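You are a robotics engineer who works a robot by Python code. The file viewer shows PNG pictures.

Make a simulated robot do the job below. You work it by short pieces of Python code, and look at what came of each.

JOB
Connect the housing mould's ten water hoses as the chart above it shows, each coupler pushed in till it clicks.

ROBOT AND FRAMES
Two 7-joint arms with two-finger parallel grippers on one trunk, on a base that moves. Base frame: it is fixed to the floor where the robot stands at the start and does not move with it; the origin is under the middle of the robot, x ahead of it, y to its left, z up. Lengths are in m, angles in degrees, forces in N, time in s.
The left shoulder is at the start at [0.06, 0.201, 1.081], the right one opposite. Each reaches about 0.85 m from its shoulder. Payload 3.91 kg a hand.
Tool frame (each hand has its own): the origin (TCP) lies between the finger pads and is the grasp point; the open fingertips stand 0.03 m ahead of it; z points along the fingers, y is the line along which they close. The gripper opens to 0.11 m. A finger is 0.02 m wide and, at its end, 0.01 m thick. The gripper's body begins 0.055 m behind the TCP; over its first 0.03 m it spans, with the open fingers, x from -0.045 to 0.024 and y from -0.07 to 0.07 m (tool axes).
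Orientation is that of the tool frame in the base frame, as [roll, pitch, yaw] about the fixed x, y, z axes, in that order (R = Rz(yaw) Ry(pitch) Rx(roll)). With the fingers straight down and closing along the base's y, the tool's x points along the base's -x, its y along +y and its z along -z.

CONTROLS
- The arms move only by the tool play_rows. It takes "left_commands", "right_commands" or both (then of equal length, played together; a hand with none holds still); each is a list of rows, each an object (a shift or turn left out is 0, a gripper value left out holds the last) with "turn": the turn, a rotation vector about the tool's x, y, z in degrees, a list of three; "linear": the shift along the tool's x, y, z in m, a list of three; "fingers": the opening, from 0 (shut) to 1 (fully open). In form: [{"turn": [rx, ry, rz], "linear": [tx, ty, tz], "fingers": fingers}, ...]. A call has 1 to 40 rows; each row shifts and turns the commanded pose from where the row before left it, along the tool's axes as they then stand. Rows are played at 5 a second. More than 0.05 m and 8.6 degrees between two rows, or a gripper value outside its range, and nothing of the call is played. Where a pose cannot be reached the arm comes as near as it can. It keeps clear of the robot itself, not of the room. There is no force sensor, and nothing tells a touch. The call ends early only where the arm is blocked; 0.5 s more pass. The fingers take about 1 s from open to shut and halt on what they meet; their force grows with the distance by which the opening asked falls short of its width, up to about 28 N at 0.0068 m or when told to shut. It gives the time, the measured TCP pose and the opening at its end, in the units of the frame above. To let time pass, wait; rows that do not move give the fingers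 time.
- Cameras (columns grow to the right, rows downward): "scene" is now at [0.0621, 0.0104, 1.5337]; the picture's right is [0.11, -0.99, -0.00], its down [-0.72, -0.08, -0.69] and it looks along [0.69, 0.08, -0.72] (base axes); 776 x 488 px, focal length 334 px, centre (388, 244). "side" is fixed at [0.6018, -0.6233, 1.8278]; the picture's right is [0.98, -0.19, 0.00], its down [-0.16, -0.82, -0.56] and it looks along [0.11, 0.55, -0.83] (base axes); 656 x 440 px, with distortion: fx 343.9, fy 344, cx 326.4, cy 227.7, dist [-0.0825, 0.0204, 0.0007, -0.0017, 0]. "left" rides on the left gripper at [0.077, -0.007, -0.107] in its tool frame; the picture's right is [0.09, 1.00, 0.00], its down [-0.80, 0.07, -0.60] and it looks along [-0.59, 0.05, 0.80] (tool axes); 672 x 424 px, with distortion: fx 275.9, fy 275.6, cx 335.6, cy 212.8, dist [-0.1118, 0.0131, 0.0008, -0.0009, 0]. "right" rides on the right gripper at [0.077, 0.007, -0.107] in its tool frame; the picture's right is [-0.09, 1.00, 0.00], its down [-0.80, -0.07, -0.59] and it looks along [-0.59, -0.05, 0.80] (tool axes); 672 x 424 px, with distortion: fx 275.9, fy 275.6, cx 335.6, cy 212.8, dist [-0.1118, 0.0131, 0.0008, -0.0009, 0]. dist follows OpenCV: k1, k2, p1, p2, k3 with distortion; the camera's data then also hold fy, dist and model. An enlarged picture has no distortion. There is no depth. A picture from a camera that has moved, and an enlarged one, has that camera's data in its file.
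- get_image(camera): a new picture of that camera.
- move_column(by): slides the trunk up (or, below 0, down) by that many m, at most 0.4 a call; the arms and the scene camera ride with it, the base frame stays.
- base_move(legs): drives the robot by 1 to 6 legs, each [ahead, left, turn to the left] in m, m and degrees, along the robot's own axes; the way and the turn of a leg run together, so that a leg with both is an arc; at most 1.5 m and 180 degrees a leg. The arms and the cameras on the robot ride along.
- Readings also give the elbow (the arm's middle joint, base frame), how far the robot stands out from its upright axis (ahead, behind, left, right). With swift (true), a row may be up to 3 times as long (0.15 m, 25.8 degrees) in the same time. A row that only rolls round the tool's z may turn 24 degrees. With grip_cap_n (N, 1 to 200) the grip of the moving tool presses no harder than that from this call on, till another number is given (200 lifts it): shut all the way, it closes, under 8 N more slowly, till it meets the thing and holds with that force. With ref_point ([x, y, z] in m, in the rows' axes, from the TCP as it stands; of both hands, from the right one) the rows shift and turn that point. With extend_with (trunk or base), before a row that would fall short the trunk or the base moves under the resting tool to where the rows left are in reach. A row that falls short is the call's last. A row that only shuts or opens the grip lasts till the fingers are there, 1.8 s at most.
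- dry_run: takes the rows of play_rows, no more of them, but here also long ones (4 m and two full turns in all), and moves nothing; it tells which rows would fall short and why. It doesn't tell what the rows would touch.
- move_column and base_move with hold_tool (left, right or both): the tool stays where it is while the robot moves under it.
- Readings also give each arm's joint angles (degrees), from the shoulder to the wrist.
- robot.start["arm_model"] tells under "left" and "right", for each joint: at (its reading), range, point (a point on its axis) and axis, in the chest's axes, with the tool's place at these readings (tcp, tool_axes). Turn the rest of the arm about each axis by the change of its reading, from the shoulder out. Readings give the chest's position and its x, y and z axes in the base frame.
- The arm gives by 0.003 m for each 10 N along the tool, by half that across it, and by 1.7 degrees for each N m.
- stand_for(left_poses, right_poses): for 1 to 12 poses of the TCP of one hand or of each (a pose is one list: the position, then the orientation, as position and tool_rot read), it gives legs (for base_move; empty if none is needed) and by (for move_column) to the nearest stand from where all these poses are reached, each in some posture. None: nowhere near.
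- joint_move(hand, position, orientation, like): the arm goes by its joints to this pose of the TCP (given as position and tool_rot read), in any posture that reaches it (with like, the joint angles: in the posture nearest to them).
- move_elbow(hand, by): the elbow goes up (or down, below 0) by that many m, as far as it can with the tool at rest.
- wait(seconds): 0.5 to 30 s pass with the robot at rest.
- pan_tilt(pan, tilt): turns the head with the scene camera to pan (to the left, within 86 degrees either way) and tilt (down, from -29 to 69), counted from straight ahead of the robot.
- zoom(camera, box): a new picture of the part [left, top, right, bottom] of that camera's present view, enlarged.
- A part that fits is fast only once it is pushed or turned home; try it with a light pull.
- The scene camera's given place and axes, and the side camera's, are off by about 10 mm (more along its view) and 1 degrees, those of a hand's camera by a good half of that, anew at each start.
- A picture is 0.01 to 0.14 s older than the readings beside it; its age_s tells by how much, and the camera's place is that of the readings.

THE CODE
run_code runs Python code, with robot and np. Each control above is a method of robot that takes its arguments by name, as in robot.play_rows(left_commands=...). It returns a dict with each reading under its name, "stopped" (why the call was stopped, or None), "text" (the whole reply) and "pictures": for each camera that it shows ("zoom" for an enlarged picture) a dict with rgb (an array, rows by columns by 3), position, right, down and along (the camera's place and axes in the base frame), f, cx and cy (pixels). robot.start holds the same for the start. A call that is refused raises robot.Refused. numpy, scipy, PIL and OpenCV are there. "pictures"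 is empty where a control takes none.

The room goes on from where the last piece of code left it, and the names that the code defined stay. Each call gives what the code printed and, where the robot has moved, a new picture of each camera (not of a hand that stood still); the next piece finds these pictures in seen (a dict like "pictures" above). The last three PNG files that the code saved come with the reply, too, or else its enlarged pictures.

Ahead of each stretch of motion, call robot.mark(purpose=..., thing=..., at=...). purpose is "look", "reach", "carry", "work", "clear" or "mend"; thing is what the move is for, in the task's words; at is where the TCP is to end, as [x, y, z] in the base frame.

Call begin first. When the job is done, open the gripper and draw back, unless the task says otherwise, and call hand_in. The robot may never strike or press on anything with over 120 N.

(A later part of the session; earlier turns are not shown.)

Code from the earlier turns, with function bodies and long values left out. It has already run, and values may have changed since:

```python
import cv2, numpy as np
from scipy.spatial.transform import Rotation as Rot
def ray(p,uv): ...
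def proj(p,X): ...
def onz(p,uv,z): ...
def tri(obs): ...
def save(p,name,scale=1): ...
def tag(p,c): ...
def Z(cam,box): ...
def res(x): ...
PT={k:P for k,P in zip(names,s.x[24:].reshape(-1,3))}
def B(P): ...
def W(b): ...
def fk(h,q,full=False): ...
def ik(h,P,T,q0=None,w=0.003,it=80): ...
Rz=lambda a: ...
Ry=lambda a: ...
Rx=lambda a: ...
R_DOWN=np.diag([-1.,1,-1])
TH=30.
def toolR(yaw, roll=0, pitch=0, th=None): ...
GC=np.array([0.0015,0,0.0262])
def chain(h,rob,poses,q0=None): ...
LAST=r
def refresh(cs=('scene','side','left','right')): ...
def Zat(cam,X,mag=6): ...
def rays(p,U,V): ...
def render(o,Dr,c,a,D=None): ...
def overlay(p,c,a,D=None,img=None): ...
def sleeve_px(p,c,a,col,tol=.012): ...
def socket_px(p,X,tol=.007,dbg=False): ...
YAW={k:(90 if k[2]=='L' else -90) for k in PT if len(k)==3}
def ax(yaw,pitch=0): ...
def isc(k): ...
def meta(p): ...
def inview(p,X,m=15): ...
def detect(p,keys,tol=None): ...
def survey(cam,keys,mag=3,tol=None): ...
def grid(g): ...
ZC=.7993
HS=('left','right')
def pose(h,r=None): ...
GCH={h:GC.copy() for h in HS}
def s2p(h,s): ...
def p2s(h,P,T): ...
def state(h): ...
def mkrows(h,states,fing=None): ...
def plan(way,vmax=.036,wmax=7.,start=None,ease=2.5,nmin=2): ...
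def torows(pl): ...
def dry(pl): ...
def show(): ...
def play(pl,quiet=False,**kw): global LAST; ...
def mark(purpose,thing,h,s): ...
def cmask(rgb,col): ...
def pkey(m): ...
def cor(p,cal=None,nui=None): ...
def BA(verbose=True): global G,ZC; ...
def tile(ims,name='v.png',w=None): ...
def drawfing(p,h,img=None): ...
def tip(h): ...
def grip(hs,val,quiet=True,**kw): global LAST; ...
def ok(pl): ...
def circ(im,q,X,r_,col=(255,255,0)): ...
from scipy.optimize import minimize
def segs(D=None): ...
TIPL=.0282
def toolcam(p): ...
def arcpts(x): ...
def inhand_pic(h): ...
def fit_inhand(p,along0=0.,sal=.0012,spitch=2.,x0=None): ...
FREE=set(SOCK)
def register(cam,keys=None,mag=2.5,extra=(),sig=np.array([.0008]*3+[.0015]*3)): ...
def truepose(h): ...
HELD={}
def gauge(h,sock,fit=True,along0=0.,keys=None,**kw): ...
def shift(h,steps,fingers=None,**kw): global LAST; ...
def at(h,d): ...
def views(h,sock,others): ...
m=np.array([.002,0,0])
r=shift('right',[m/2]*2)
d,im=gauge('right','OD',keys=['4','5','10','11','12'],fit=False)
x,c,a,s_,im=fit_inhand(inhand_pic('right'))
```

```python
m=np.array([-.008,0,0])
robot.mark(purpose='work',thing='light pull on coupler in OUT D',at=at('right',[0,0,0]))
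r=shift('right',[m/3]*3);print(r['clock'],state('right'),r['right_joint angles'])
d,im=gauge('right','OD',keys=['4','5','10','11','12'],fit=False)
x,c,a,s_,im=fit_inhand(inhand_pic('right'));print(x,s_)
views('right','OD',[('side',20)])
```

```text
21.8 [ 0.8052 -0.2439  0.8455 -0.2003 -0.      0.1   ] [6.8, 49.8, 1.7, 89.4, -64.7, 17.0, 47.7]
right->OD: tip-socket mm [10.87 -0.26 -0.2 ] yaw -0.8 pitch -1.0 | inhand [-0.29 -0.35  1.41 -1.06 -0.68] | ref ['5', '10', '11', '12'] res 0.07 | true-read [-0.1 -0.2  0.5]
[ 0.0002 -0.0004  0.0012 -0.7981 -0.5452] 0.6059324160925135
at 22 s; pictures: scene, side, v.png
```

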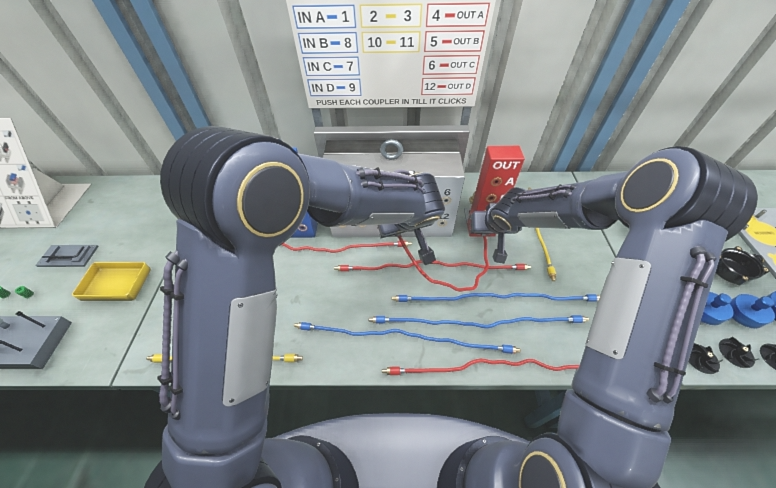

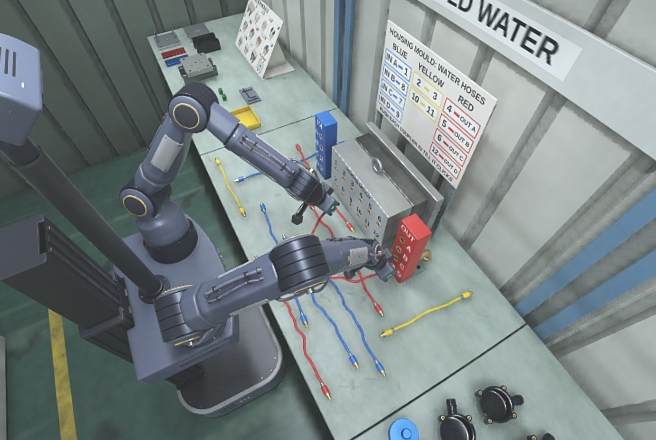

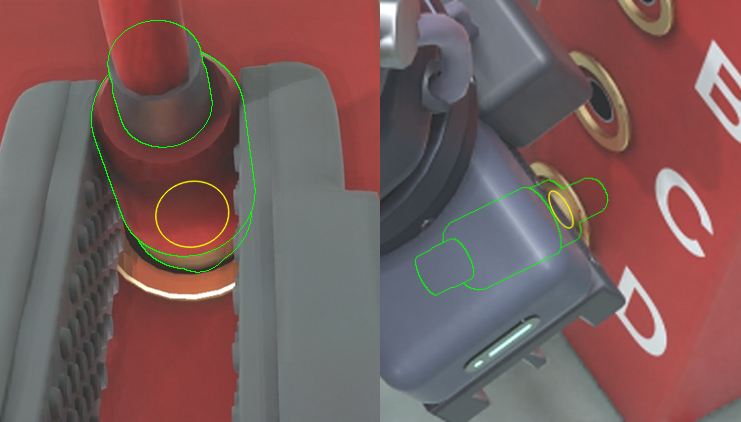

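```python
m=np.array([-.0025,0,0])
r=shift('right',[m/2]*2);print(r['clock'],state('right'),r['right_joint angles'])
d,im=gauge('right','OD',keys=['4','5','10','11','12'],fit=False)
x,c,a,s_,im=fit_inhand(inhand_pic('right'));print(x,s_)
views('right','OD',[('side',20)])
```

```text
22.4 [ 0.8051 -0.2438  0.8453 -0.1503  0.0863  0.3   ] [6.1, 49.6, 0.6, 89.9, -65.4, 16.0, 48.9]
right->OD: tip-socket mm [10.84 -0.18 -0.11] yaw -0.8 pitch -0.6 | inhand [-0.29 -0.35  1.41 -1.06 -0.68] | ref ['5', '10', '11', '12'] res 0.08 | true-read [-0.1 -0.2  0.5]
[ 0.0001 -0.0005  0.001   0.5208 -0.3079] 0.5864339548852343
at 22 s; pictures: scene, side, v.png
```

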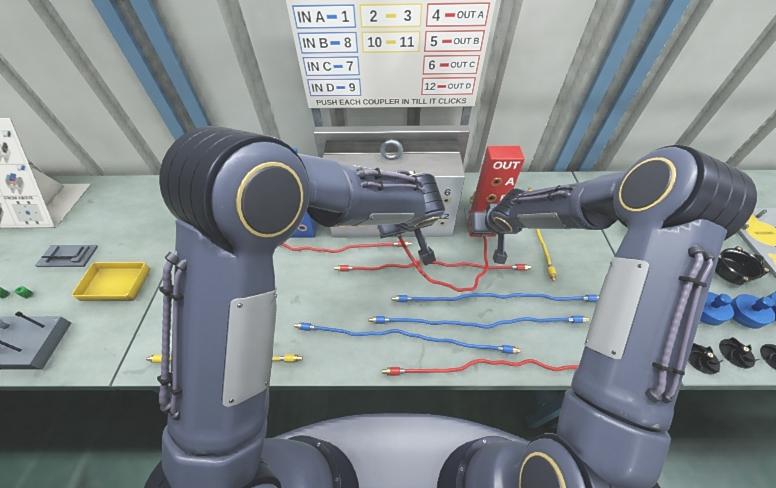

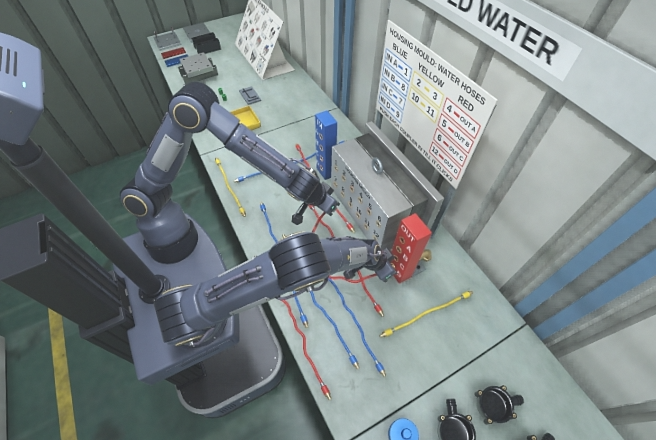

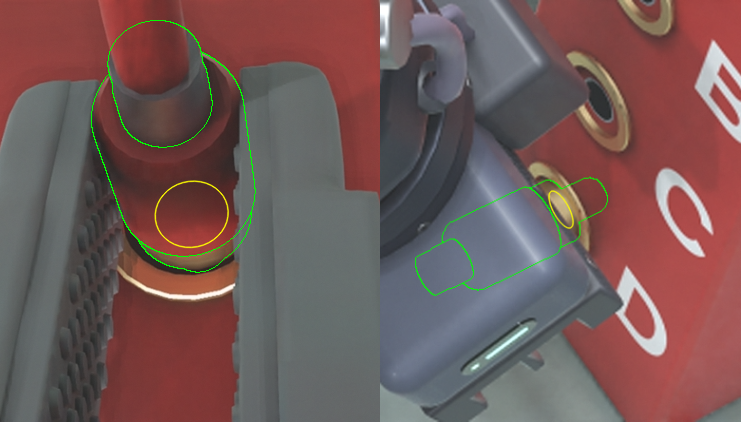

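```python
FREE.discard('OD')
def standoff(h,sock,gap=.006,roll=0):
    c,a,x=HELD[h];GCH[h]=c.copy();s=B(PT[sock]);pt=x[3] if abs(x[3])>2.5 else 0
    if not pt:s=s-[0,0,TIPL*np.radians(x[3])]
    return [s[0]-TIPL-gap,s[1],s[2],.07,roll,-pt]
refresh(('left',));x,c,a,s_,im=fit_inhand(inhand_pic('left'),.0005);HELD['left']=(c,a,x);print(x,s_)
wl=standoff('left','12');sr=state('right')
mark('clear','red hose coupler in OUT D','right',[.68,-.42,.98,-50,0,0])
grip(['right'],.03)
pl=plan({'left':[None,[.745,-.075,.92,8,0,0],np.array(wl)+[-.012,-.0,.004,0,0,0],wl],
         'right':[sr+[-.025,0,.045,0,0,0],[.73,-.33,.95,-22,0,0,.033],[.685,-.41,.975,-47,0,0,.036],[.68,-.42,.98,-50,0,0,.036]]},vmax=.03)
if ok(pl):
    mark('carry','red hose coupler to 12','left',wl);r=play(pl)
    d,im=gauge('left','12',along0=.0005);refresh(('side','right'));views('left','12',[('side',20)])
```

```text
[0.0005 0.     0.0003 0.5092 0.3065] 0.5432761422492091
t 26.3 rows 13
left [ 0.7884 -0.133   0.8607 -0.3503  0.2593  0.2003] open 0.0154 q [-33.9, 73.1, 0.7, 63.9, -55.9, 40.5, 71.4] elb [0.5  0.06 1.24]
right [  0.6777  -0.4192   0.9792 -50.3503   0.2593   0.2003] open 0.035 q [4.6, 22.1, -9.6, 102.7, -58.5, 37.6, 76.9] elb [ 0.35 -0.32  1.37]
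left->12: tip-socket mm [-4.29  1.1  -1.1 ] yaw -0.1 pitch -0.6 | inhand [ 0.91  0.06  0.34 -0.8   0.24] q0.63 | ref ['8', '9', '10', '7', '11', '2', '3'] res 0.11 | true-read [ 0.6 -0.6 -0.5]
at 26 s; pictures: scene, right, left, side, v.png
```

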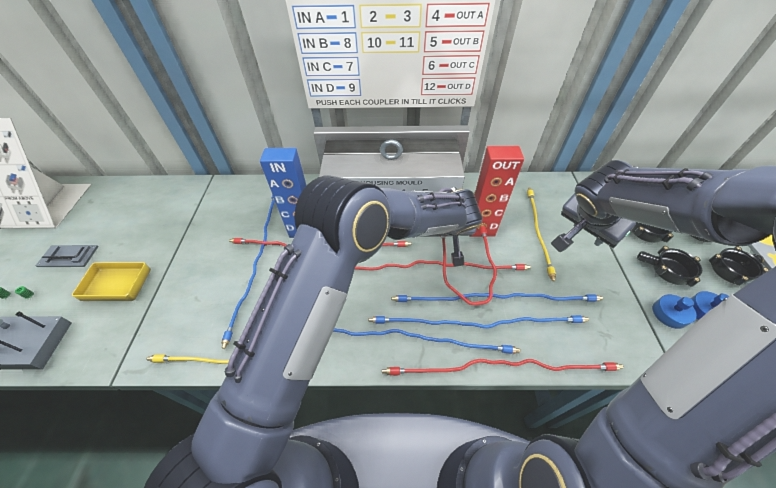

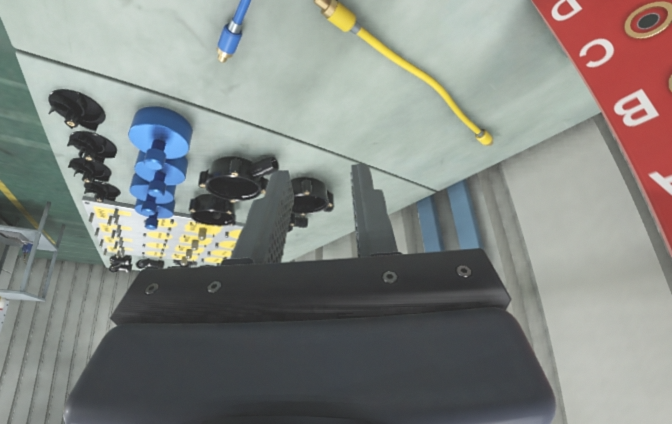

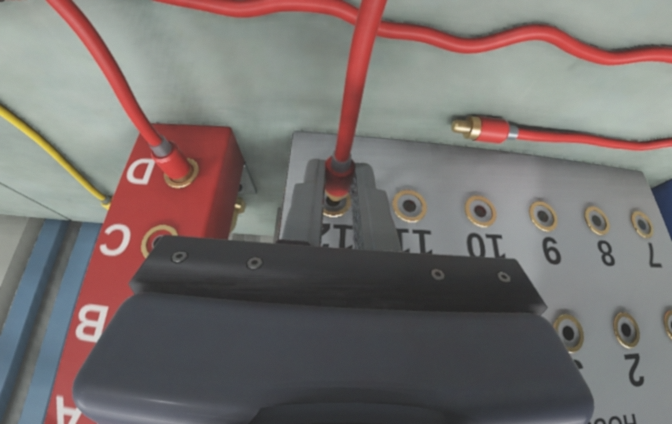

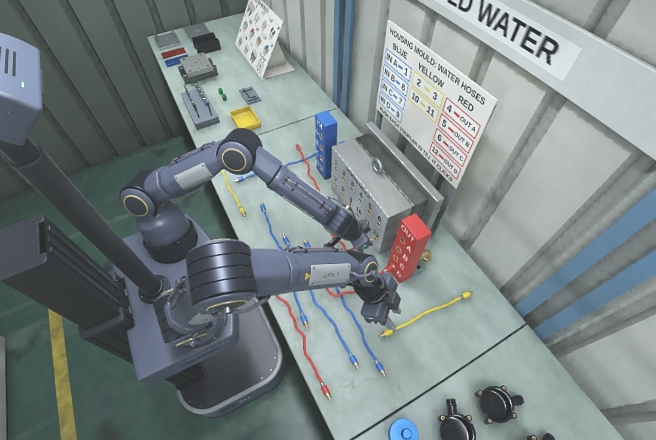

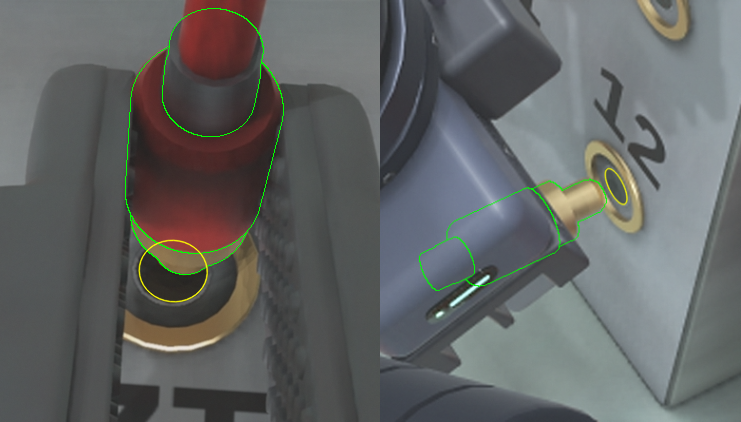

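```python
def plug(h,sock,d,name,two=True,over=.004,keys=None):
    nm={'I':'IN ','O':'OUT '}.get(sock[0],'')+(sock[1:] if sock[0] in 'IO' else sock)
    keys=keys or [k for k in FREE if k!=sock]
    if np.abs(d[1:]).max()>.0035 or not -.012<d[0]<-.0015:print('NOT READY');return False
    robot.mark(purpose='work',thing=f'{name} coupler into {nm}',at=at(h,[.011-d[0],-d[1],-d[2]]))
    first=np.array([max(0,-d[0]-.0025)*.6,-d[1]*.9,-d[2]*.9]);rem=-d[0]-first[0]
    if two:
        shift(h,[first]+[[(rem+.004)/3,0,0]]*3);d1,_=gauge(h,sock,fit=False,keys=keys)
        if d1[0]<.0012 or np.abs(d1[1:]).max()>.0016:print('NOT ENTERED');return False
        shift(h,[[(.007+over)/3,0,0]]*3)
    else:shift(h,[first,[.002,0,0]]+[[(rem+.009+over)/4,0,0]]*4)
    s1=state(h);d2,_=gauge(h,sock,fit=False,keys=keys)
    if d2[0]<.0088:print('NOT HOME',s1);return False
    robot.mark(purpose='work',thing=f'light pull on {name} coupler in {nm}',at=at(h,[0,0,0]))
    shift(h,[[-(over+.0035)/2,0,0]]*2);s2=state(h);d3,_=gauge(h,sock,fit=False,keys=keys)
    x,c,a,s_,im=fit_inhand(inhand_pic(h),HELD[h][2][0]);slip=(x[:3]-HELD[h][2][:3])*1e3
    good=d3[0]>.0092 and s2[0]-s1[0]>-.0013
    print('pull: du %.1f mm, dpitch %.1f, slip'%((s2[0]-s1[0])*1e3,s2[5]-s1[5]),slip.round(1),'LATCHED' if good else 'CHECK','t',LAST['clock'])
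    if good:FREE.discard(sock)
    return good
plug('left','12',d,'red hose');views('left','12',[('side',20)])
```

```text
left->12: tip-socket mm [ 2.44 -0.09 -0.23] yaw 0.1 pitch -0.7 | inhand [ 0.91  0.06  0.34 -0.8   0.24] | ref ['8', '9', '10', '7', '11', '2', '3'] res 0.18 | true-read [ 0.5 -1.4 -0.6]
left->12: tip-socket mm [ 7.75 -0.02 -0.33] yaw 0.3 pitch -1.3 | inhand [ 0.91  0.06  0.34 -0.8   0.24] | ref ['8', '9', '10', '7', '11', '2', '3', 'OC'] res 0.18 | true-read [-0.4 -0.6 -1.2]
NOT HOME [ 0.8014 -0.1344  0.8625 -0.0503  0.6093 -0.4981]
at 28 s; pictures: scene, left, side, v.png
```

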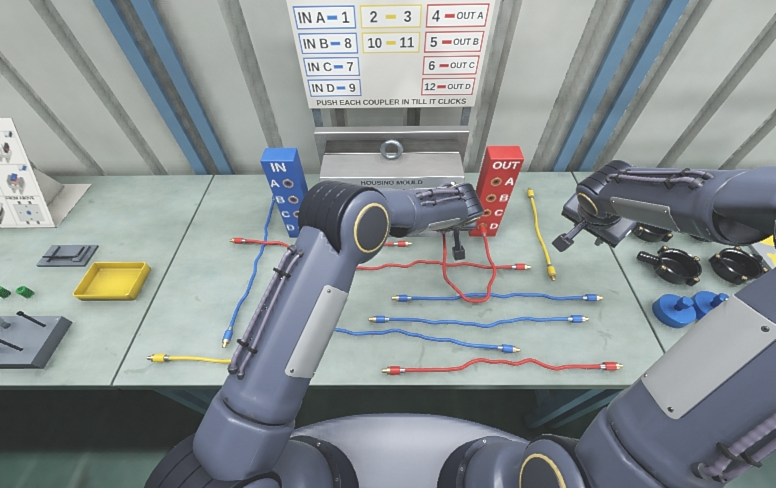

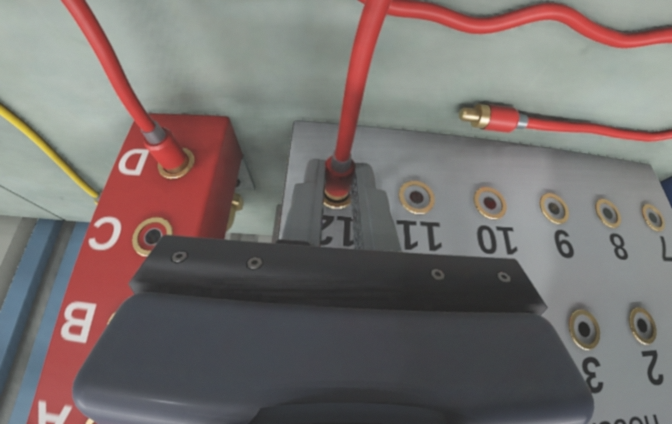

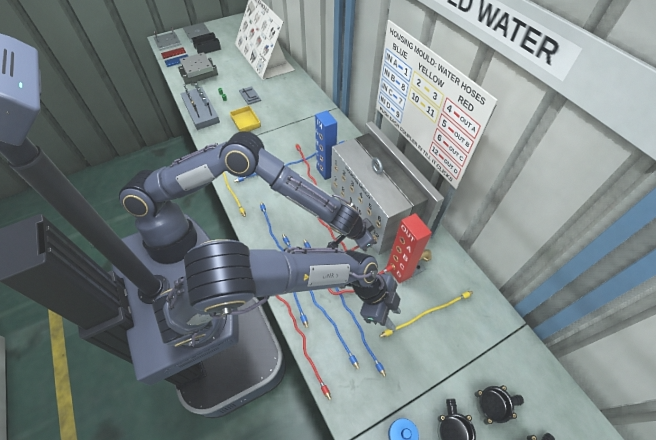

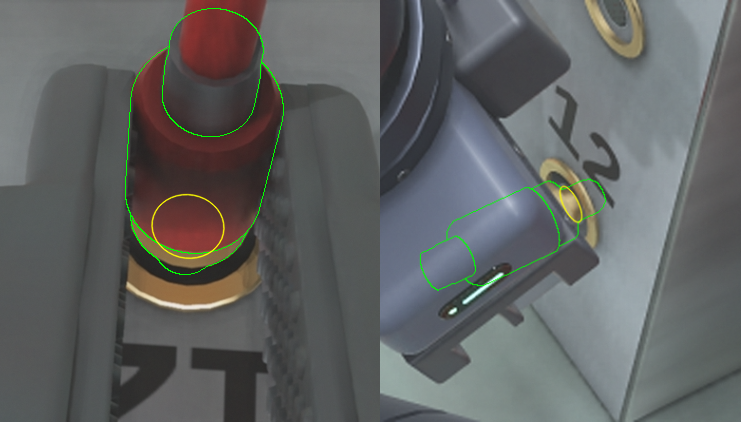

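```python
robot.mark(purpose='work',thing='red hose coupler into 12',at=at('left',[.003,0,0]))
r=shift('left',[[.0015,0,-.0002]]*2);print(state('left'))
d2,_=gauge('left','12',fit=False,keys=['7','8','9','10','11','2','3']);views('left','12',[('side',20)])
x,c,a,s_,im=fit_inhand(inhand_pic('left'),.0009);print(x,s_)
```

```text
[ 0.8061 -0.1345  0.8621 -0.2003  0.5222 -0.4986]
left->12: tip-socket mm [12.09 -0.06 -0.39] yaw 0.1 pitch -1.3 | inhand [ 0.91  0.06  0.34 -0.8   0.24] | ref ['8', '9', '10', '11', '2', '3'] res 0.08 | true-read [-0.8 -0.4 -0.9]
[ 0.0009  0.0001  0.0003 -0.912   0.3159] 0.5685688302456453
at 29 s; pictures: scene, left, side, v.png
```

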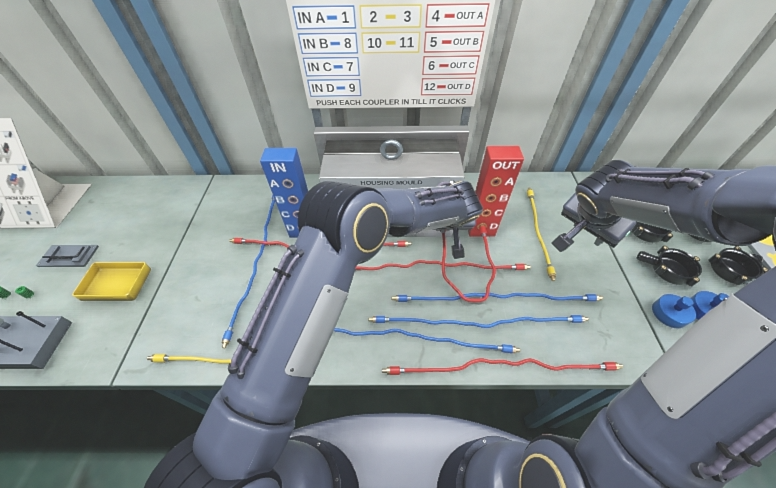

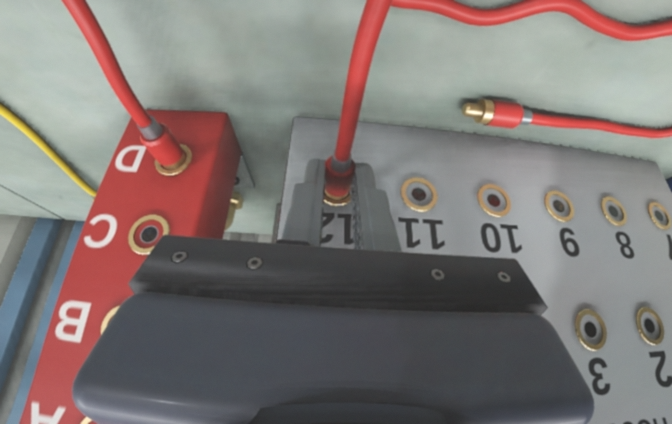

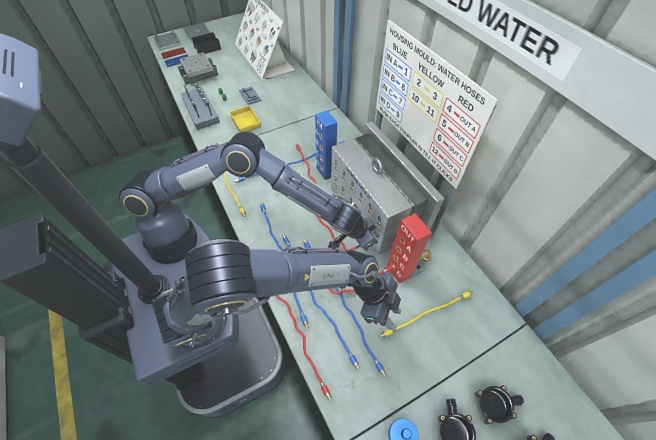

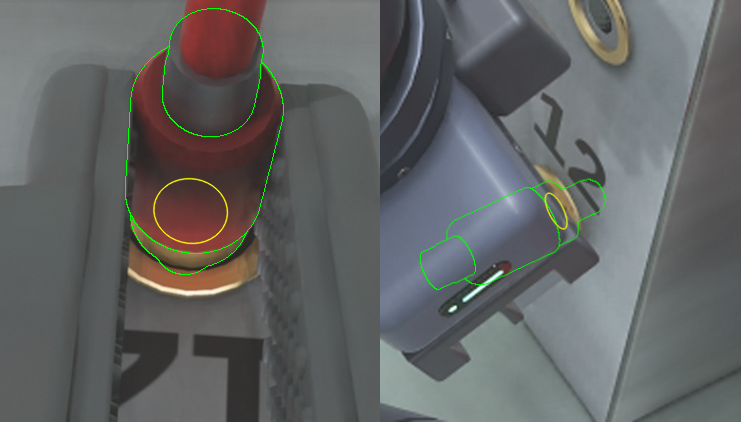

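```python
def pull(h,sock,back,name='',keys=None):
    keys=keys or [k for k in FREE if k!=sock];s1=state(h)
    robot.mark(purpose='work',thing=f'light pull on {name} coupler in {sock}',at=at(h,[0,0,0]))
    shift(h,[[-back/3,0,0]]*3);s2=state(h);d3,_=gauge(h,sock,fit=False,keys=keys)
    x,c,a,s_,im=fit_inhand(inhand_pic(h),HELD[h][2][0]);slip=(x[:3]-HELD[h][2][:3])*1e3
    good=d3[0]>.0095 and s2[0]-s1[0]>-.0013
    print('pull: du %.1f mm, dpitch %.1f, slip'%((s2[0]-s1[0])*1e3,s2[5]-s1[5]),slip.round(1),'LATCHED' if good else 'CHECK','t',LAST['clock'])
    if good:FREE.discard(sock)
    return good
pull('left','12',.0098,'red hose');print(state('left'))
refresh()
a=Zat('side',W([.48,.37,.81]),3.5);b=Z('scene',[130,300,330,400]);tile([a,b])
print(B(PT['Y1L']),B(PT['Y1R']),B(PT['B1N']),B(PT['B2L']))
```

```text
left->12: tip-socket mm [12.2   0.02 -0.33] yaw -0.1 pitch -0.2 | inhand [ 0.91  0.06  0.34 -0.8   0.24] | ref ['8', '9', '10', '11', '2', '3', 'OC'] res 0.13 | true-read [ 1.7 -0.1  0.3]
pull: du -2.3 mm, dpitch 1.2, slip [ 0.  0. -0.] CHECK t 29.8
[ 0.8038 -0.1346  0.8605 -0.4503  0.086   0.7   ]
[0.4778 0.5104 0.81  ] [0.4779 0.2244 0.81  ] [0.5284 0.3763 0.81  ] [0.5514 0.2001 0.81  ]
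at 30 s; pictures: scene, side, v.png
```

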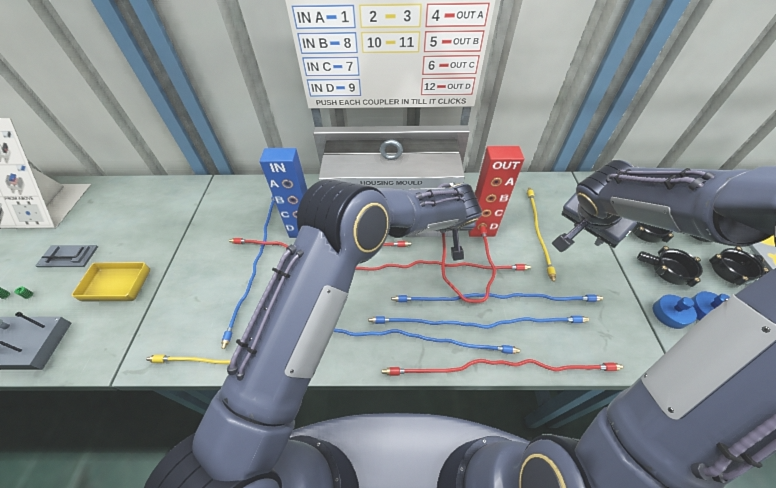

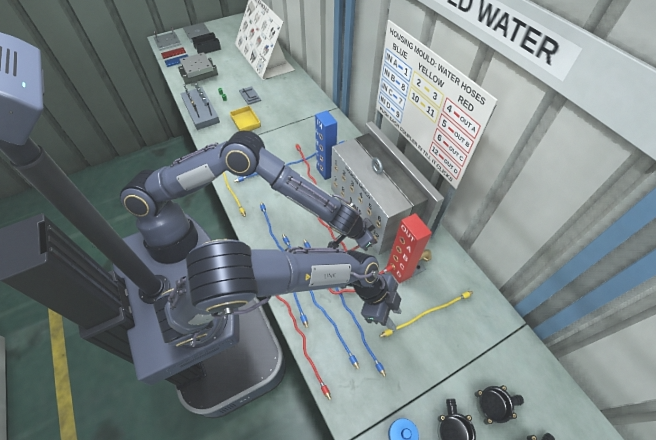

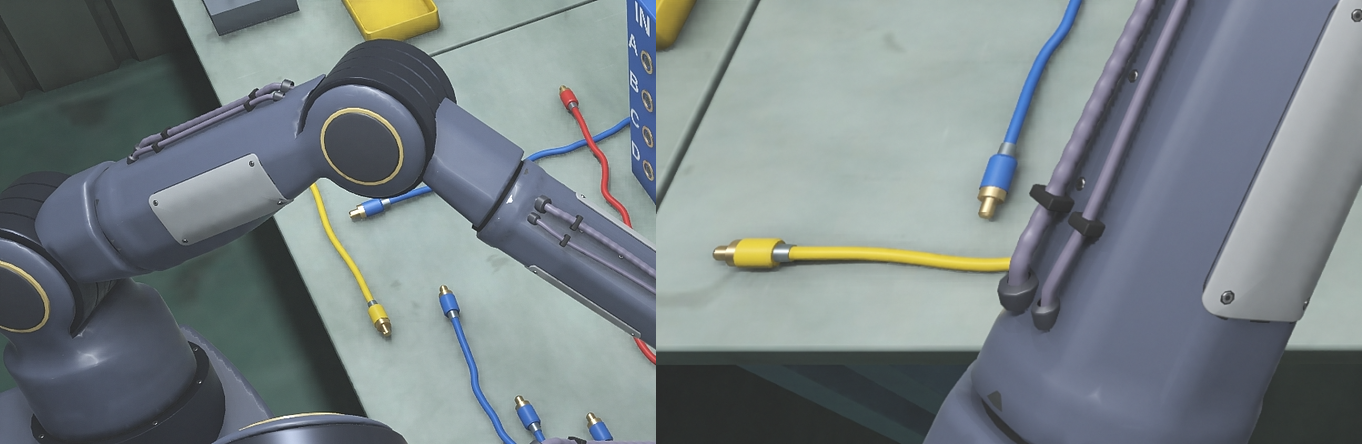

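```python
FREE.discard('12')
def depth(o,Dr,c,a):
    w=o-c;wa=w@a;da=Dr@a;wp=w-wa*a;dp=Dr-da[...,None]*a;A=(dp*dp).sum(-1);Bq=dp@wp;C=wp@wp;best=np.full(A.shape,1e9);da=np.where(abs(da)<1e-9,1e-9,da)
    for s0,s1,r_,l in segs()+[(-.05,-.0205,.004,0)]:
        r_=r_-.0004;disc=Bq*Bq-A*(C-r_*r_);sq=np.sqrt(np.maximum(disc,0));u0=(s0+.0002-wa)/da;u1=(s1-.0002-wa)/da
        ti=np.maximum((-Bq-sq)/A,np.minimum(u0,u1));to=np.minimum((-Bq+sq)/A,np.maximum(u0,u1));hit=(disc>0)&(ti<to)&(ti<best);best[hit]=ti[hit]
    return best
CIR=[(-.0205,.00485,.7),(-.0111,.0053,1),(-.0092,.00865,.5),(.0111,.00865,1.3),(.0172,.0078,1),(.0268,.004,1)]
SIL=[(-.02,-.0115,.0051,1),(-.009,.011,.00865,1.3),(.0113,.017,.0078,1),(.0175,.026,.00435,1.3)]
def frame(o,c,a):
    v=o-c;v=v-a*(v@a);dd=np.linalg.norm(v);v/=dd;return v,np.cross(a,v),dd
def edgeset(o,c,a):
    v,y,dd=frame(o,c,a);E=[]
    for s,r_,w in CIR:
        for f in np.linspace(-np.pi,np.pi,int(r_*6000),endpoint=False):E.append((s,r_,f,0,w))
    for s0,s1,r_,w in SIL:
        for s in np.arange(s0,s1,.001):
            for sg in (1,-1):E.append((s,r_,sg*np.arccos(r_/dd),1,w))
    E=np.array(E);P,_=edgepts(E,o,c,a);return E[depth(o,P-o,c,a)>1-.0006/np.linalg.norm(c-o)]
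def edgepts(E,o,c,a):
    v,y,dd=frame(o,c,a);cs,sn=np.cos(E[:,2:3]),np.sin(E[:,2:3])
    return c+E[:,:1]*a+E[:,1:2]*(cs*v+sn*y),np.where(E[:,3:4]>0,a,-sn*v+cs*y)
def fit_free(pics,x0,sig,coarse=None):
    """x: u,v,z (bench), yaw, pitch"""
    qs=[cor(p) for p in pics];labs=[cv2.cvtColor(p['rgb'].astype(np.float32)/255,cv2.COLOR_RGB2Lab) for p in pics];x0=np.array(x0,float);x=x0.copy();sig=np.array(sig,float)
    sc_=np.minimum(np.array([.0008,.0008,.0008,3,3]),sig)
    for it,mm in enumerate((.0008,.0004,.00025)):
        c,a=W(x[:3]),ax(x[3],x[4]);Es=[edgeset(q['position'],c,a) for q in qs];gs=[]
        for q,L in zip(qs,labs):
            sg=max(1.2,mm*q['f']/((c-q['position'])@q['along']));Lb=cv2.GaussianBlur(L,(0,0),sg);gs.append((cv2.Sobel(Lb,-1,1,0)/8*sg,cv2.Sobel(Lb,-1,0,1)/8*sg))
        def score(x):
            c,a=W(x[:3]),ax(x[3],x[4]);t=0
            for q,E,g in zip(qs,Es,gs):
                P,Tn=edgepts(E,q['position'],c,a);uv=proj(q,P)-.5;tg=proj(q,P+Tn*1e-4)-.5-uv;tg/=np.linalg.norm(tg,axis=1)[:,None]+1e-12;m=uv.astype(np.float32)[None]
                gn=np.linalg.norm(cv2.remap(g[0],m,None,1)[0]*tg[:,1:]-cv2.remap(g[1],m,None,1)[0]*tg[:,:1],axis=1);t+=(E[:,4]*np.tanh(gn/10)).sum()/E[:,4].sum()
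            return t/len(qs)
        f=lambda y:-score(y*sc_)+.003*(((y*sc_-x0)/sig)**2).sum()
        if it==0:
            st=[x+np.array([0,0,0,dy,0]) for dy in (-1.5*sig[3],-.75*sig[3],0,.75*sig[3],1.5*sig[3])];x=min(st,key=lambda z:f(z/sc_))
        y0=x/sc_;s=minimize(f,y0,method='Nelder-Mead',options=dict(initial_simplex=np.vstack([y0,y0+np.eye(5)*(1,.6,.4)[it]]),xatol=.02,fatol=1e-4));x=s.x*sc_
    return x,score(x)
def crop(im,p,c,w=170):
    u,v=proj(cor(p),c).astype(int);H,Wd=im.shape[:2];u=int(np.clip(u,w,Wd-w));v=int(np.clip(v,w,H-w));return im[v-w:v+w,u-w:u+w]
def lying(cam,k,tol=.015,mag=None,syaw=6):
    """measure coupler k lying flat, from one camera"""
    p=Zat(cam,PT[k],mag or (3.5 if cam in HS else 8));uv=sleeve_px(p,PT[k],ax(YAW[k]),k[0],tol)
    c=PT[k] if uv is None else onz(cor(p),uv,ZC)
    x,s_=fit_free([p],np.r_[B(c),YAW[k],0],[.002,.002,.0002,syaw,.5]);c=W(x[:3])
    print(k,cam,'found' if uv is not None else 'NO BLOB',x.round(4),'q%.2f'%s_,'moved mm',((x[:2]-B(PT[k])[:2])*1e3).round(1))
    return x,crop(overlay(p,c,ax(x[3],x[4])),p,c)
x,im1=lying('side','Y1R');YAW['Y1R']=x[3]
GCH['left']=GC.copy();by=B(PT['Y1R']);sl=state('left')
wl=[by[0],by[1],ZC+.045,x[3],0,0,.036]
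pl=plan({'left':[np.r_[sl+[-.025,0,.045,0,0,0],.03],[.66,.0,.97,-25,0,0,.034],[.50,.20,.93,-80,0,0,.036],wl]})
if ok(pl):
    mark('clear','red hose coupler in 12','left',sl+[-.025,0,.045,0,0,0]);grip(['left'],.03)
    pl['left'][0,6]=.03;pl['left'][:,6]=np.maximum(pl['left'][:,6],.03)
    mark('reach','yellow hose for 10 - 11','left',wl);r=play(pl)
    refresh();x,im2=lying('left','Y1R');tile([im1,im2])
```

```text
Y1R side found [  0.478    0.2247   0.81   -90.0025   0.2251] q0.60 moved mm [0.1 0.3]
t 35.9 rows 20
left [  0.4734   0.2249   0.8593 -89.9003  -0.6935  -0.0976] open 0.0352 q [74.2, 36.8, 54.3, 128.2, -34.2, 38.4, -85.6] elb [0.28 0.47 1.27]
right [  0.6782  -0.4178   0.9799 -50.2503   0.2588   0.4003] open 0.035 q [4.7, 22.3, -9.5, 102.5, -58.4, 37.6, 76.7] elb [ 0.36 -0.32  1.37]
Y1R left found [  0.4774   0.2261   0.8099 -89.9398  -0.1559] q0.52 moved mm [-0.5  1.6]
at 36 s; pictures: scene, left, side, v.png
```

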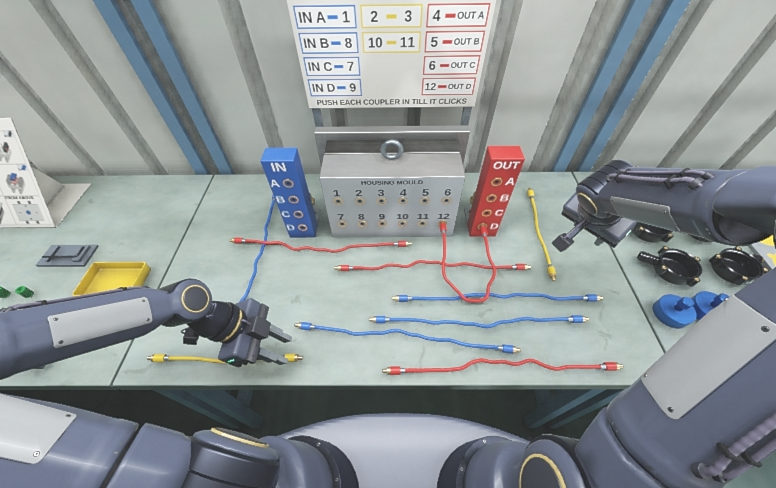

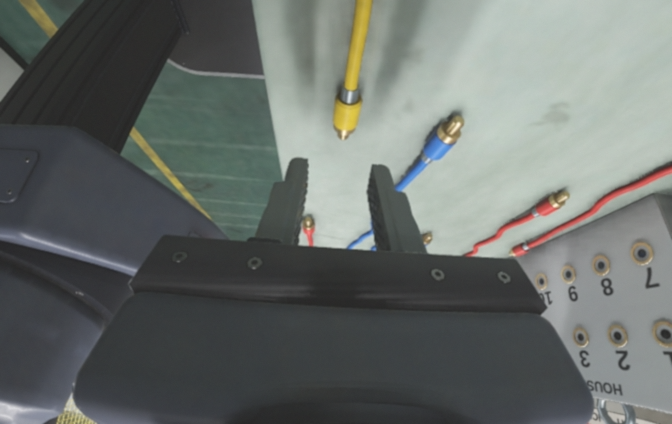

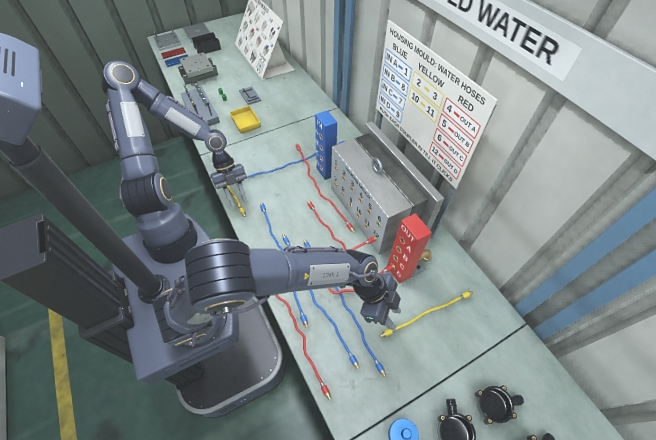

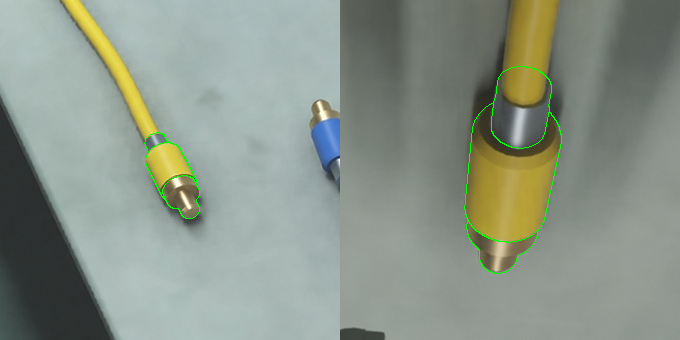

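```python
ZG=.8097
wl=[.4776,.2254,ZG,-90,0,0]
mark('reach','yellow hose for 10 - 11','left',wl)
r=play(plan({'left':[wl]},vmax=.02),quiet=True);grip(['left'],0);show()
refresh(('left',));x,c,a,s_,im=fit_inhand(inhand_pic('left'),0.);HELD['left']=(c,a,x);print(x,s_)
if .0135<LAST['left_opening']<.0175:
    wl=[.705,.075,1.095,-45,0,0]
    pl=plan({'left':[[.478,.218,.92,-90,0,0],[.50,.195,1.07,-84,0,0],[.60,.135,1.105,-64,0,0],wl]},vmax=.03,ease=3.5)
    if ok(pl):
        mark('carry','yellow hose to 11','left',wl);r=play(pl)
refresh();a=Zat('side',W([.66,.12,.95]),3);b=Zat('scene',W([.66,.12,.92]),3);tile([a,b])
```

```text
left [  0.4775   0.2228   0.8105 -89.8503   0.0864   0.2   ] open 0.0154 q [69.0, 44.5, 44.2, 126.5, -42.5, 31.5, -83.7] elb [0.31 0.49 1.23]
right [  0.6781  -0.4178   0.9799 -50.2503   0.2588   0.4003] open 0.035 q [4.7, 22.3, -9.5, 102.5, -58.4, 37.6, 76.7] elb [ 0.36 -0.32  1.37]
[-0.0004  0.0002 -0.0008 -0.029  -0.0389] 0.5869273902577655
t 43.3 rows 21
left [  0.705    0.0739   1.0946 -44.9503   0.2598   0.0003] open 0.0154 q [119.9, -35.9, 114.1, 92.7, 41.2, 53.8, -63.6] elb [0.33 0.13 1.4 ]
right [  0.6788  -0.4191   0.9799 -50.3503   0.2593   0.2003] open 0.035 q [4.7, 22.2, -9.6, 102.6, -58.5, 37.5, 76.8] elb [ 0.36 -0.32  1.37]
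at 44 s; pictures: scene, left, side, v.png
```

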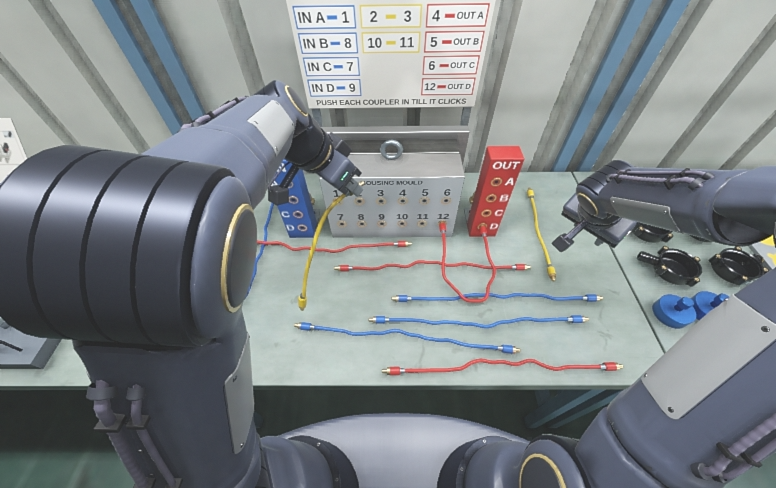

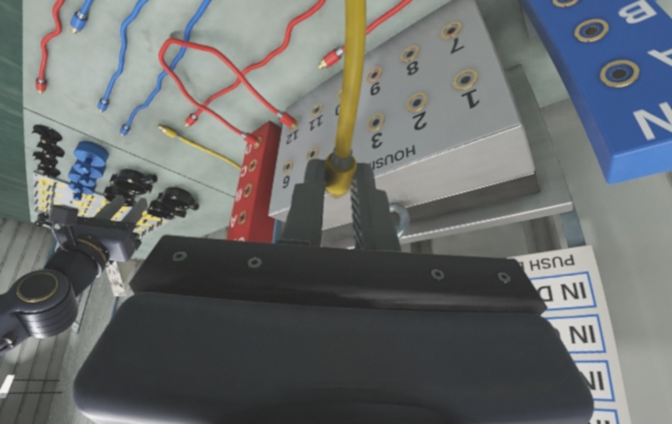

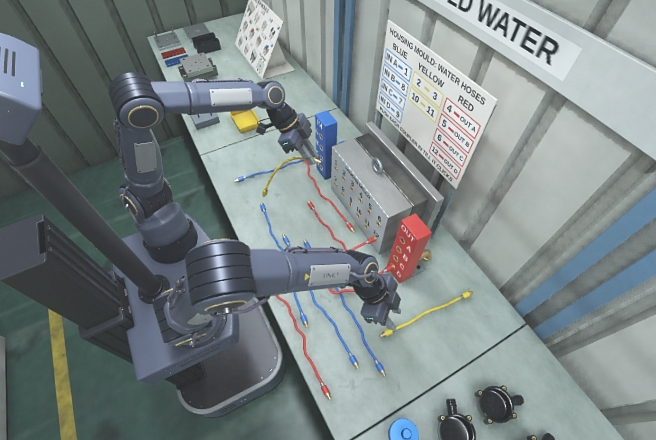

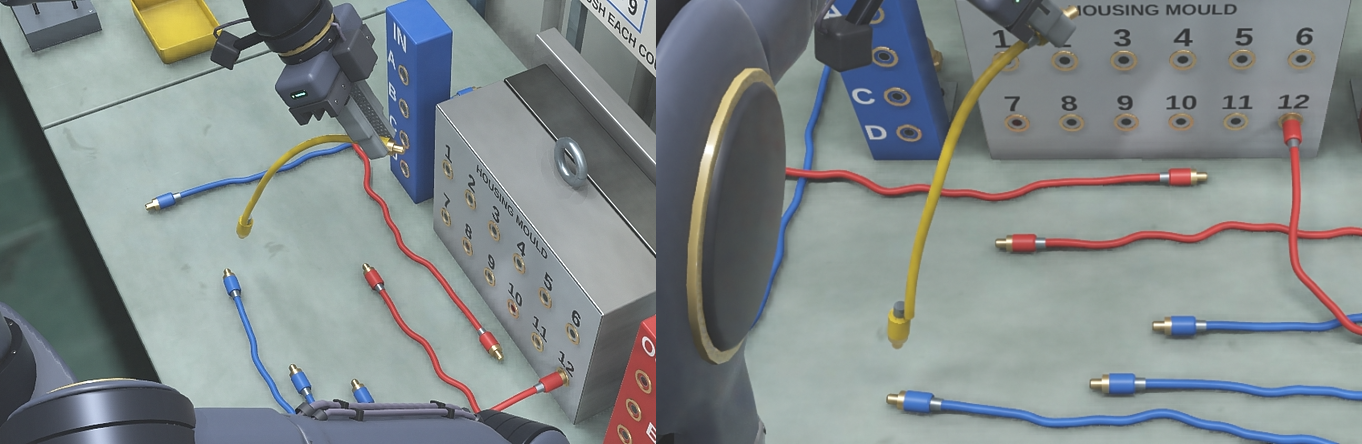

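```python
X,e=tri([(cor(a),(245,226)),(cor(b),(268,357))]);print('free end',B(X),e)
X,e=tri([(cor(a),(243,237)),(cor(b),(266,381))]);print('free tip',B(X),e)
p=inhand_pic('left')
P,T=pose('left');zs=Zat('side',tip('left'),10);zc=Zat('scene',tip('left'),10)
tile([p['rgb'][:,170:500],zs['rgb'][:,130:530],zc['rgb'][:,170:600]])
print(LAST['left_opening'])
```

```text
free end [0.5813 0.2042 0.8985] [0.004697408159838412, 0.004697408159838425]
free tip [0.577  0.2113 0.8719] [0.005686662416385611, 0.005686662416385744]
0.0154
at 46 s; pictures: v.png
```

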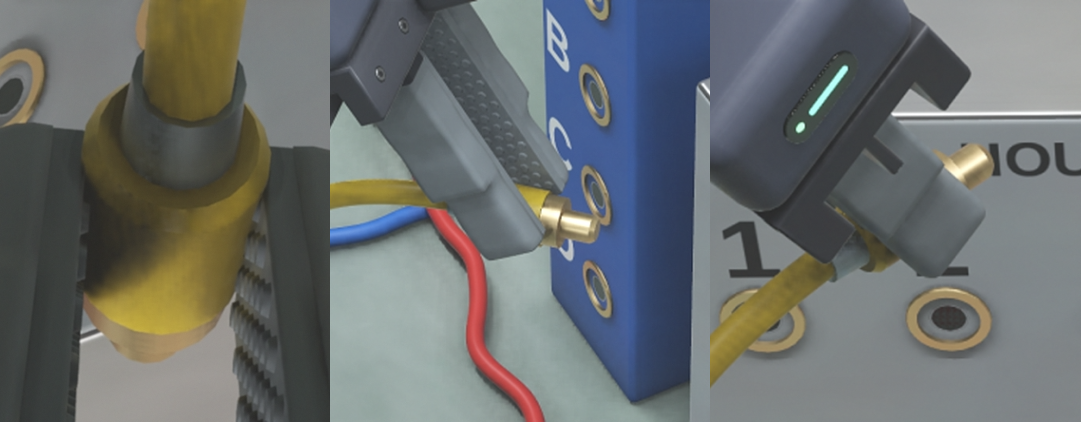

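```python
x,c,a_,s_,im=fit_inhand(p,-.0005,spitch=6);HELD['left']=(c,a_,x);print(x,s_)
wl=standoff('left','11');print(wl)
pl=plan({'left':[[.748,-.01,1.02,-50,0,0],[.762,-.062,.92,-26,0,0],np.array(wl)+[-.012,.002,.005,-3,0,0],wl]},vmax=.025,wmax=6,ease=3)
r=dry(pl)
rb=np.array([.1674,-.0053,1.081]);q=np.array(LAST['left_joint angles'])
for s in pl['left'][::3]:
    T=toolR(s[3],s[4],s[5]);q,e=ik('left',s[:3]-T@GC-rb,T,q);print(q.round(),round(e,4),(fk('left',q,True)[2][3]+rb).round(2))
save(im,'v.png')
```

```text
[-0.0014  0.0001 -0.0002 -0.2104 -0.2528] 0.5845394448432398
[np.float64(0.7875867539481117), np.float64(-0.08080569092929935), np.float64(0.8611687211722759), 0.07, 0, 0]
dry: 18 rows; every row is in reach
[121. -36. 115.  92.  42.  54. -64.] 0.0001 [0.33 0.13 1.4 ]
[125. -41. 119.  89.  44.  54. -66.] 0.0 [0.35 0.11 1.38]
[128. -50. 124.  84.  51.  51. -67.] 0.0 [0.38 0.08 1.36]
[127. -58. 127.  85.  57.  41. -61.] 0.0 [0.4  0.04 1.33]
[122. -70. 125.  84.  63.  33. -42.] 0.0 [ 0.39 -0.02  1.28]
[118. -83. 118.  79.  63.  33. -16.] 0.0 [ 0.38 -0.07  1.22]
[122. -83. 124.  72.  42.  30.   9.] 0.0001 [ 0.4  -0.06  1.22]
at 46 s; pictures: scene, side, v.png
```

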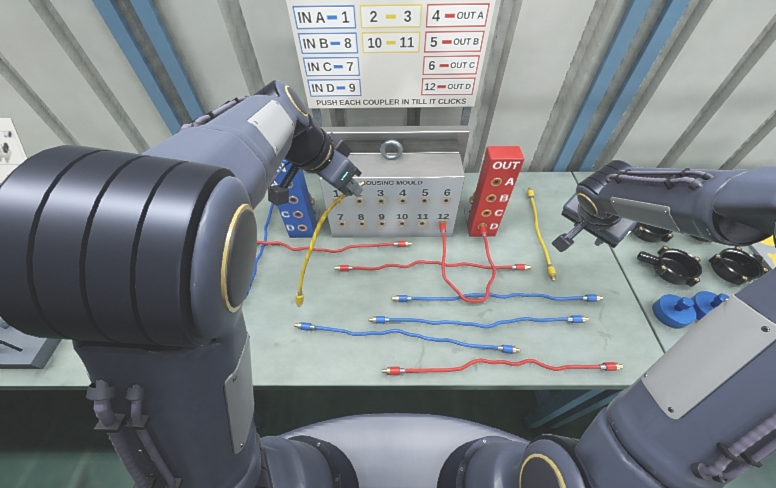

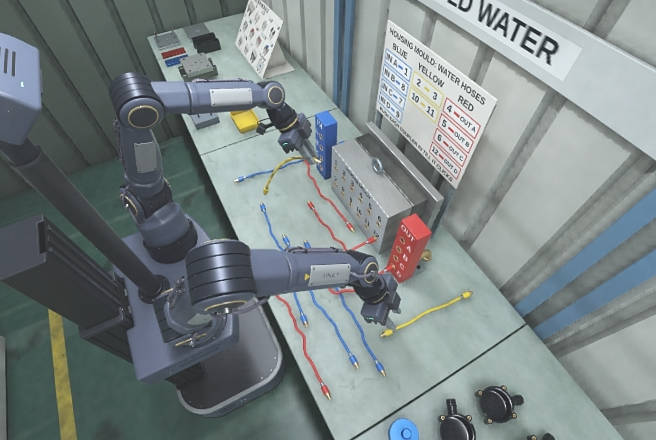

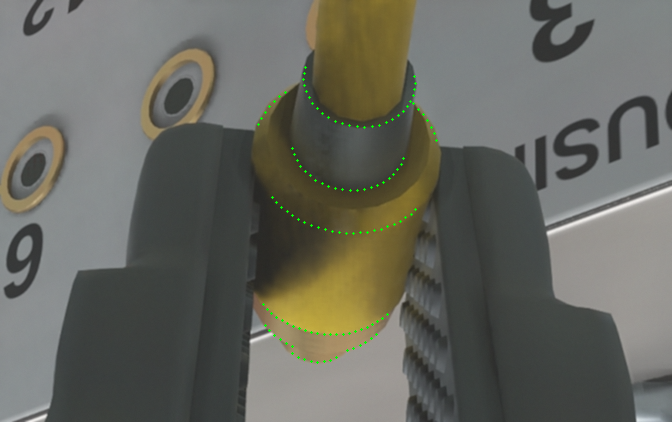

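```python
q0=np.array(LAST['left_joint angles'])
def jsim(h,q0,q1,n=8):
    for s_ in np.linspace(0,1,n+1):
        P,T,pts,_=fk(h,q0+(q1-q0)*s_,True);M=T@R_DOWN.T@Ry(TH);y,p_,r_=Rot.from_matrix(M).as_euler('ZYX',degrees=True)
        print(' ',(P+T@GC+rb).round(3),np.round([y,r_,-p_]),(pts[3]+rb).round(2))
for tgt in ([.72,.03,1.08,-48],):
  for seed in ([-30,40,-20,90,-50,40,30],[-10,36,0,92,-30,50,-10],[-50,36,-50,92,20,50,-50]):
    T=toolR(tgt[3]);q1,e=ik('left',np.array(tgt[:3])-T@GC-rb,T,seed);print(q1.round(),e);jsim('left',q0,q1)
```

```text
[ -9.  29.  15.  88. -16.  46. -22.] 1.131468675074821e-06
  [0.701 0.075 1.095] [-45.   0.   0.] [0.32 0.13 1.4 ]
  [0.688 0.085 1.187] [-44.   7.   7.] [0.26 0.16 1.41]
  [0.672 0.105 1.253] [-43.   9.  14.] [0.22 0.2  1.42]
  [0.663 0.129 1.286] [-42.   8.  20.] [0.2  0.25 1.41]
  [0.669 0.146 1.285] [-40.   4.  22.] [0.21 0.3  1.4 ]
  [0.687 0.144 1.256] [-40.  -1.  21.] [0.25 0.33 1.39]
  [0.707 0.12  1.205] [-41.  -4.  16.] [0.3  0.34 1.38]
  [0.719 0.078 1.144] [-44.  -4.   9.] [0.35 0.32 1.37]
  [0.72 0.03 1.08] [-48.  -0.   0.] [0.39 0.27 1.37]
[ -8.  29.  15.  88. -16.  46. -22.] 2.299409200597687e-05
  [0.701 0.075 1.095] [-45.   0.   0.] [0.32 0.13 1.4 ]
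  [0.688 0.085 1.187] [-44.   7.   7.] [0.26 0.16 1.41]
  [0.672 0.105 1.252] [-43.   9.  14.] [0.22 0.2  1.42]
  [0.663 0.129 1.285] [-42.   8.  20.] [0.2  0.25 1.41]
  [0.669 0.146 1.285] [-40.   4.  22.] [0.21 0.3  1.4 ]
  [0.687 0.144 1.255] [-40.  -1.  21.] [0.25 0.33 1.39]
  [0.707 0.12  1.205] [-41.  -4.  16.] [0.3  0.34 1.38]
  [0.719 0.078 1.144] [-44.  -4.   9.] [0.35 0.32 1.37]
  [0.72 0.03 1.08] [-48.   0.  -0.] [0.39 0.27 1.37]
[-48.  35. -43.  88.  28.  48. -53.] 2.837371687281727e-07
  [0.701 0.075 1.095] [-45.   0.   0.] [0.32 0.13 1.4 ]
  [0.689 0.09  1.216] [-44.   8.  13.] [0.25 0.16 1.42]
  [0.668 0.121 1.296] [-43.   7.  24.] [0.2  0.21 1.42]
  [0.664 0.155 1.321] [-40.   1.  32.] [0.2  0.27 1.41]
  [0.681 0.168 1.296] [-37.  -8.  33.] [0.22 0.31 1.4 ]
  [0.707 0.149 1.239] [-36. -14.  28.] [0.27 0.32 1.39]
  [0.723 0.107 1.169] [-39. -16.  20.] [0.32 0.3  1.39]
  [0.725 0.063 1.108] [-44. -11.   9.] [0.36 0.24 1.39]
  [0.72 0.03 1.08] [-48.   0.   0.] [0.36 0.16 1.39]
at 46 s; pictures: none, as the robot has not moved
```

```python
mark('carry','yellow hose to 11','left',wl);r=play(pl)
d,im=gauge('left','11',along0=-.0008);refresh(('side','scene'));views('left','11',[('side',20)])
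```

```text
t 49.7 rows 18
left [ 0.7873 -0.0806  0.8613 -0.0503  0.0868 -0.2   ] open 0.0154 q [120.7, -84.0, 121.7, 72.8, 47.2, 31.5, 5.5] elb [ 0.4  -0.06  1.21]
right [  0.6788  -0.4196   0.9798 -50.3503   0.2593   0.2003] open 0.035 q [4.6, 22.2, -9.6, 102.7, -58.6, 37.5, 76.9] elb [ 0.36 -0.32  1.37]
left->11: tip-socket mm [-5.64  0.51 -1.04] yaw -0.5 pitch -0.3 | inhand [-1.    0.11 -0.44 -0.11 -0.41] q0.54 | ref ['8', '9', '7', 'OB', '10', '2', '1', 'OC'] res 0.50 | true-read [ 0.3  0.4 -0.9]
at 53 s; pictures: scene, left, side, v.png
```

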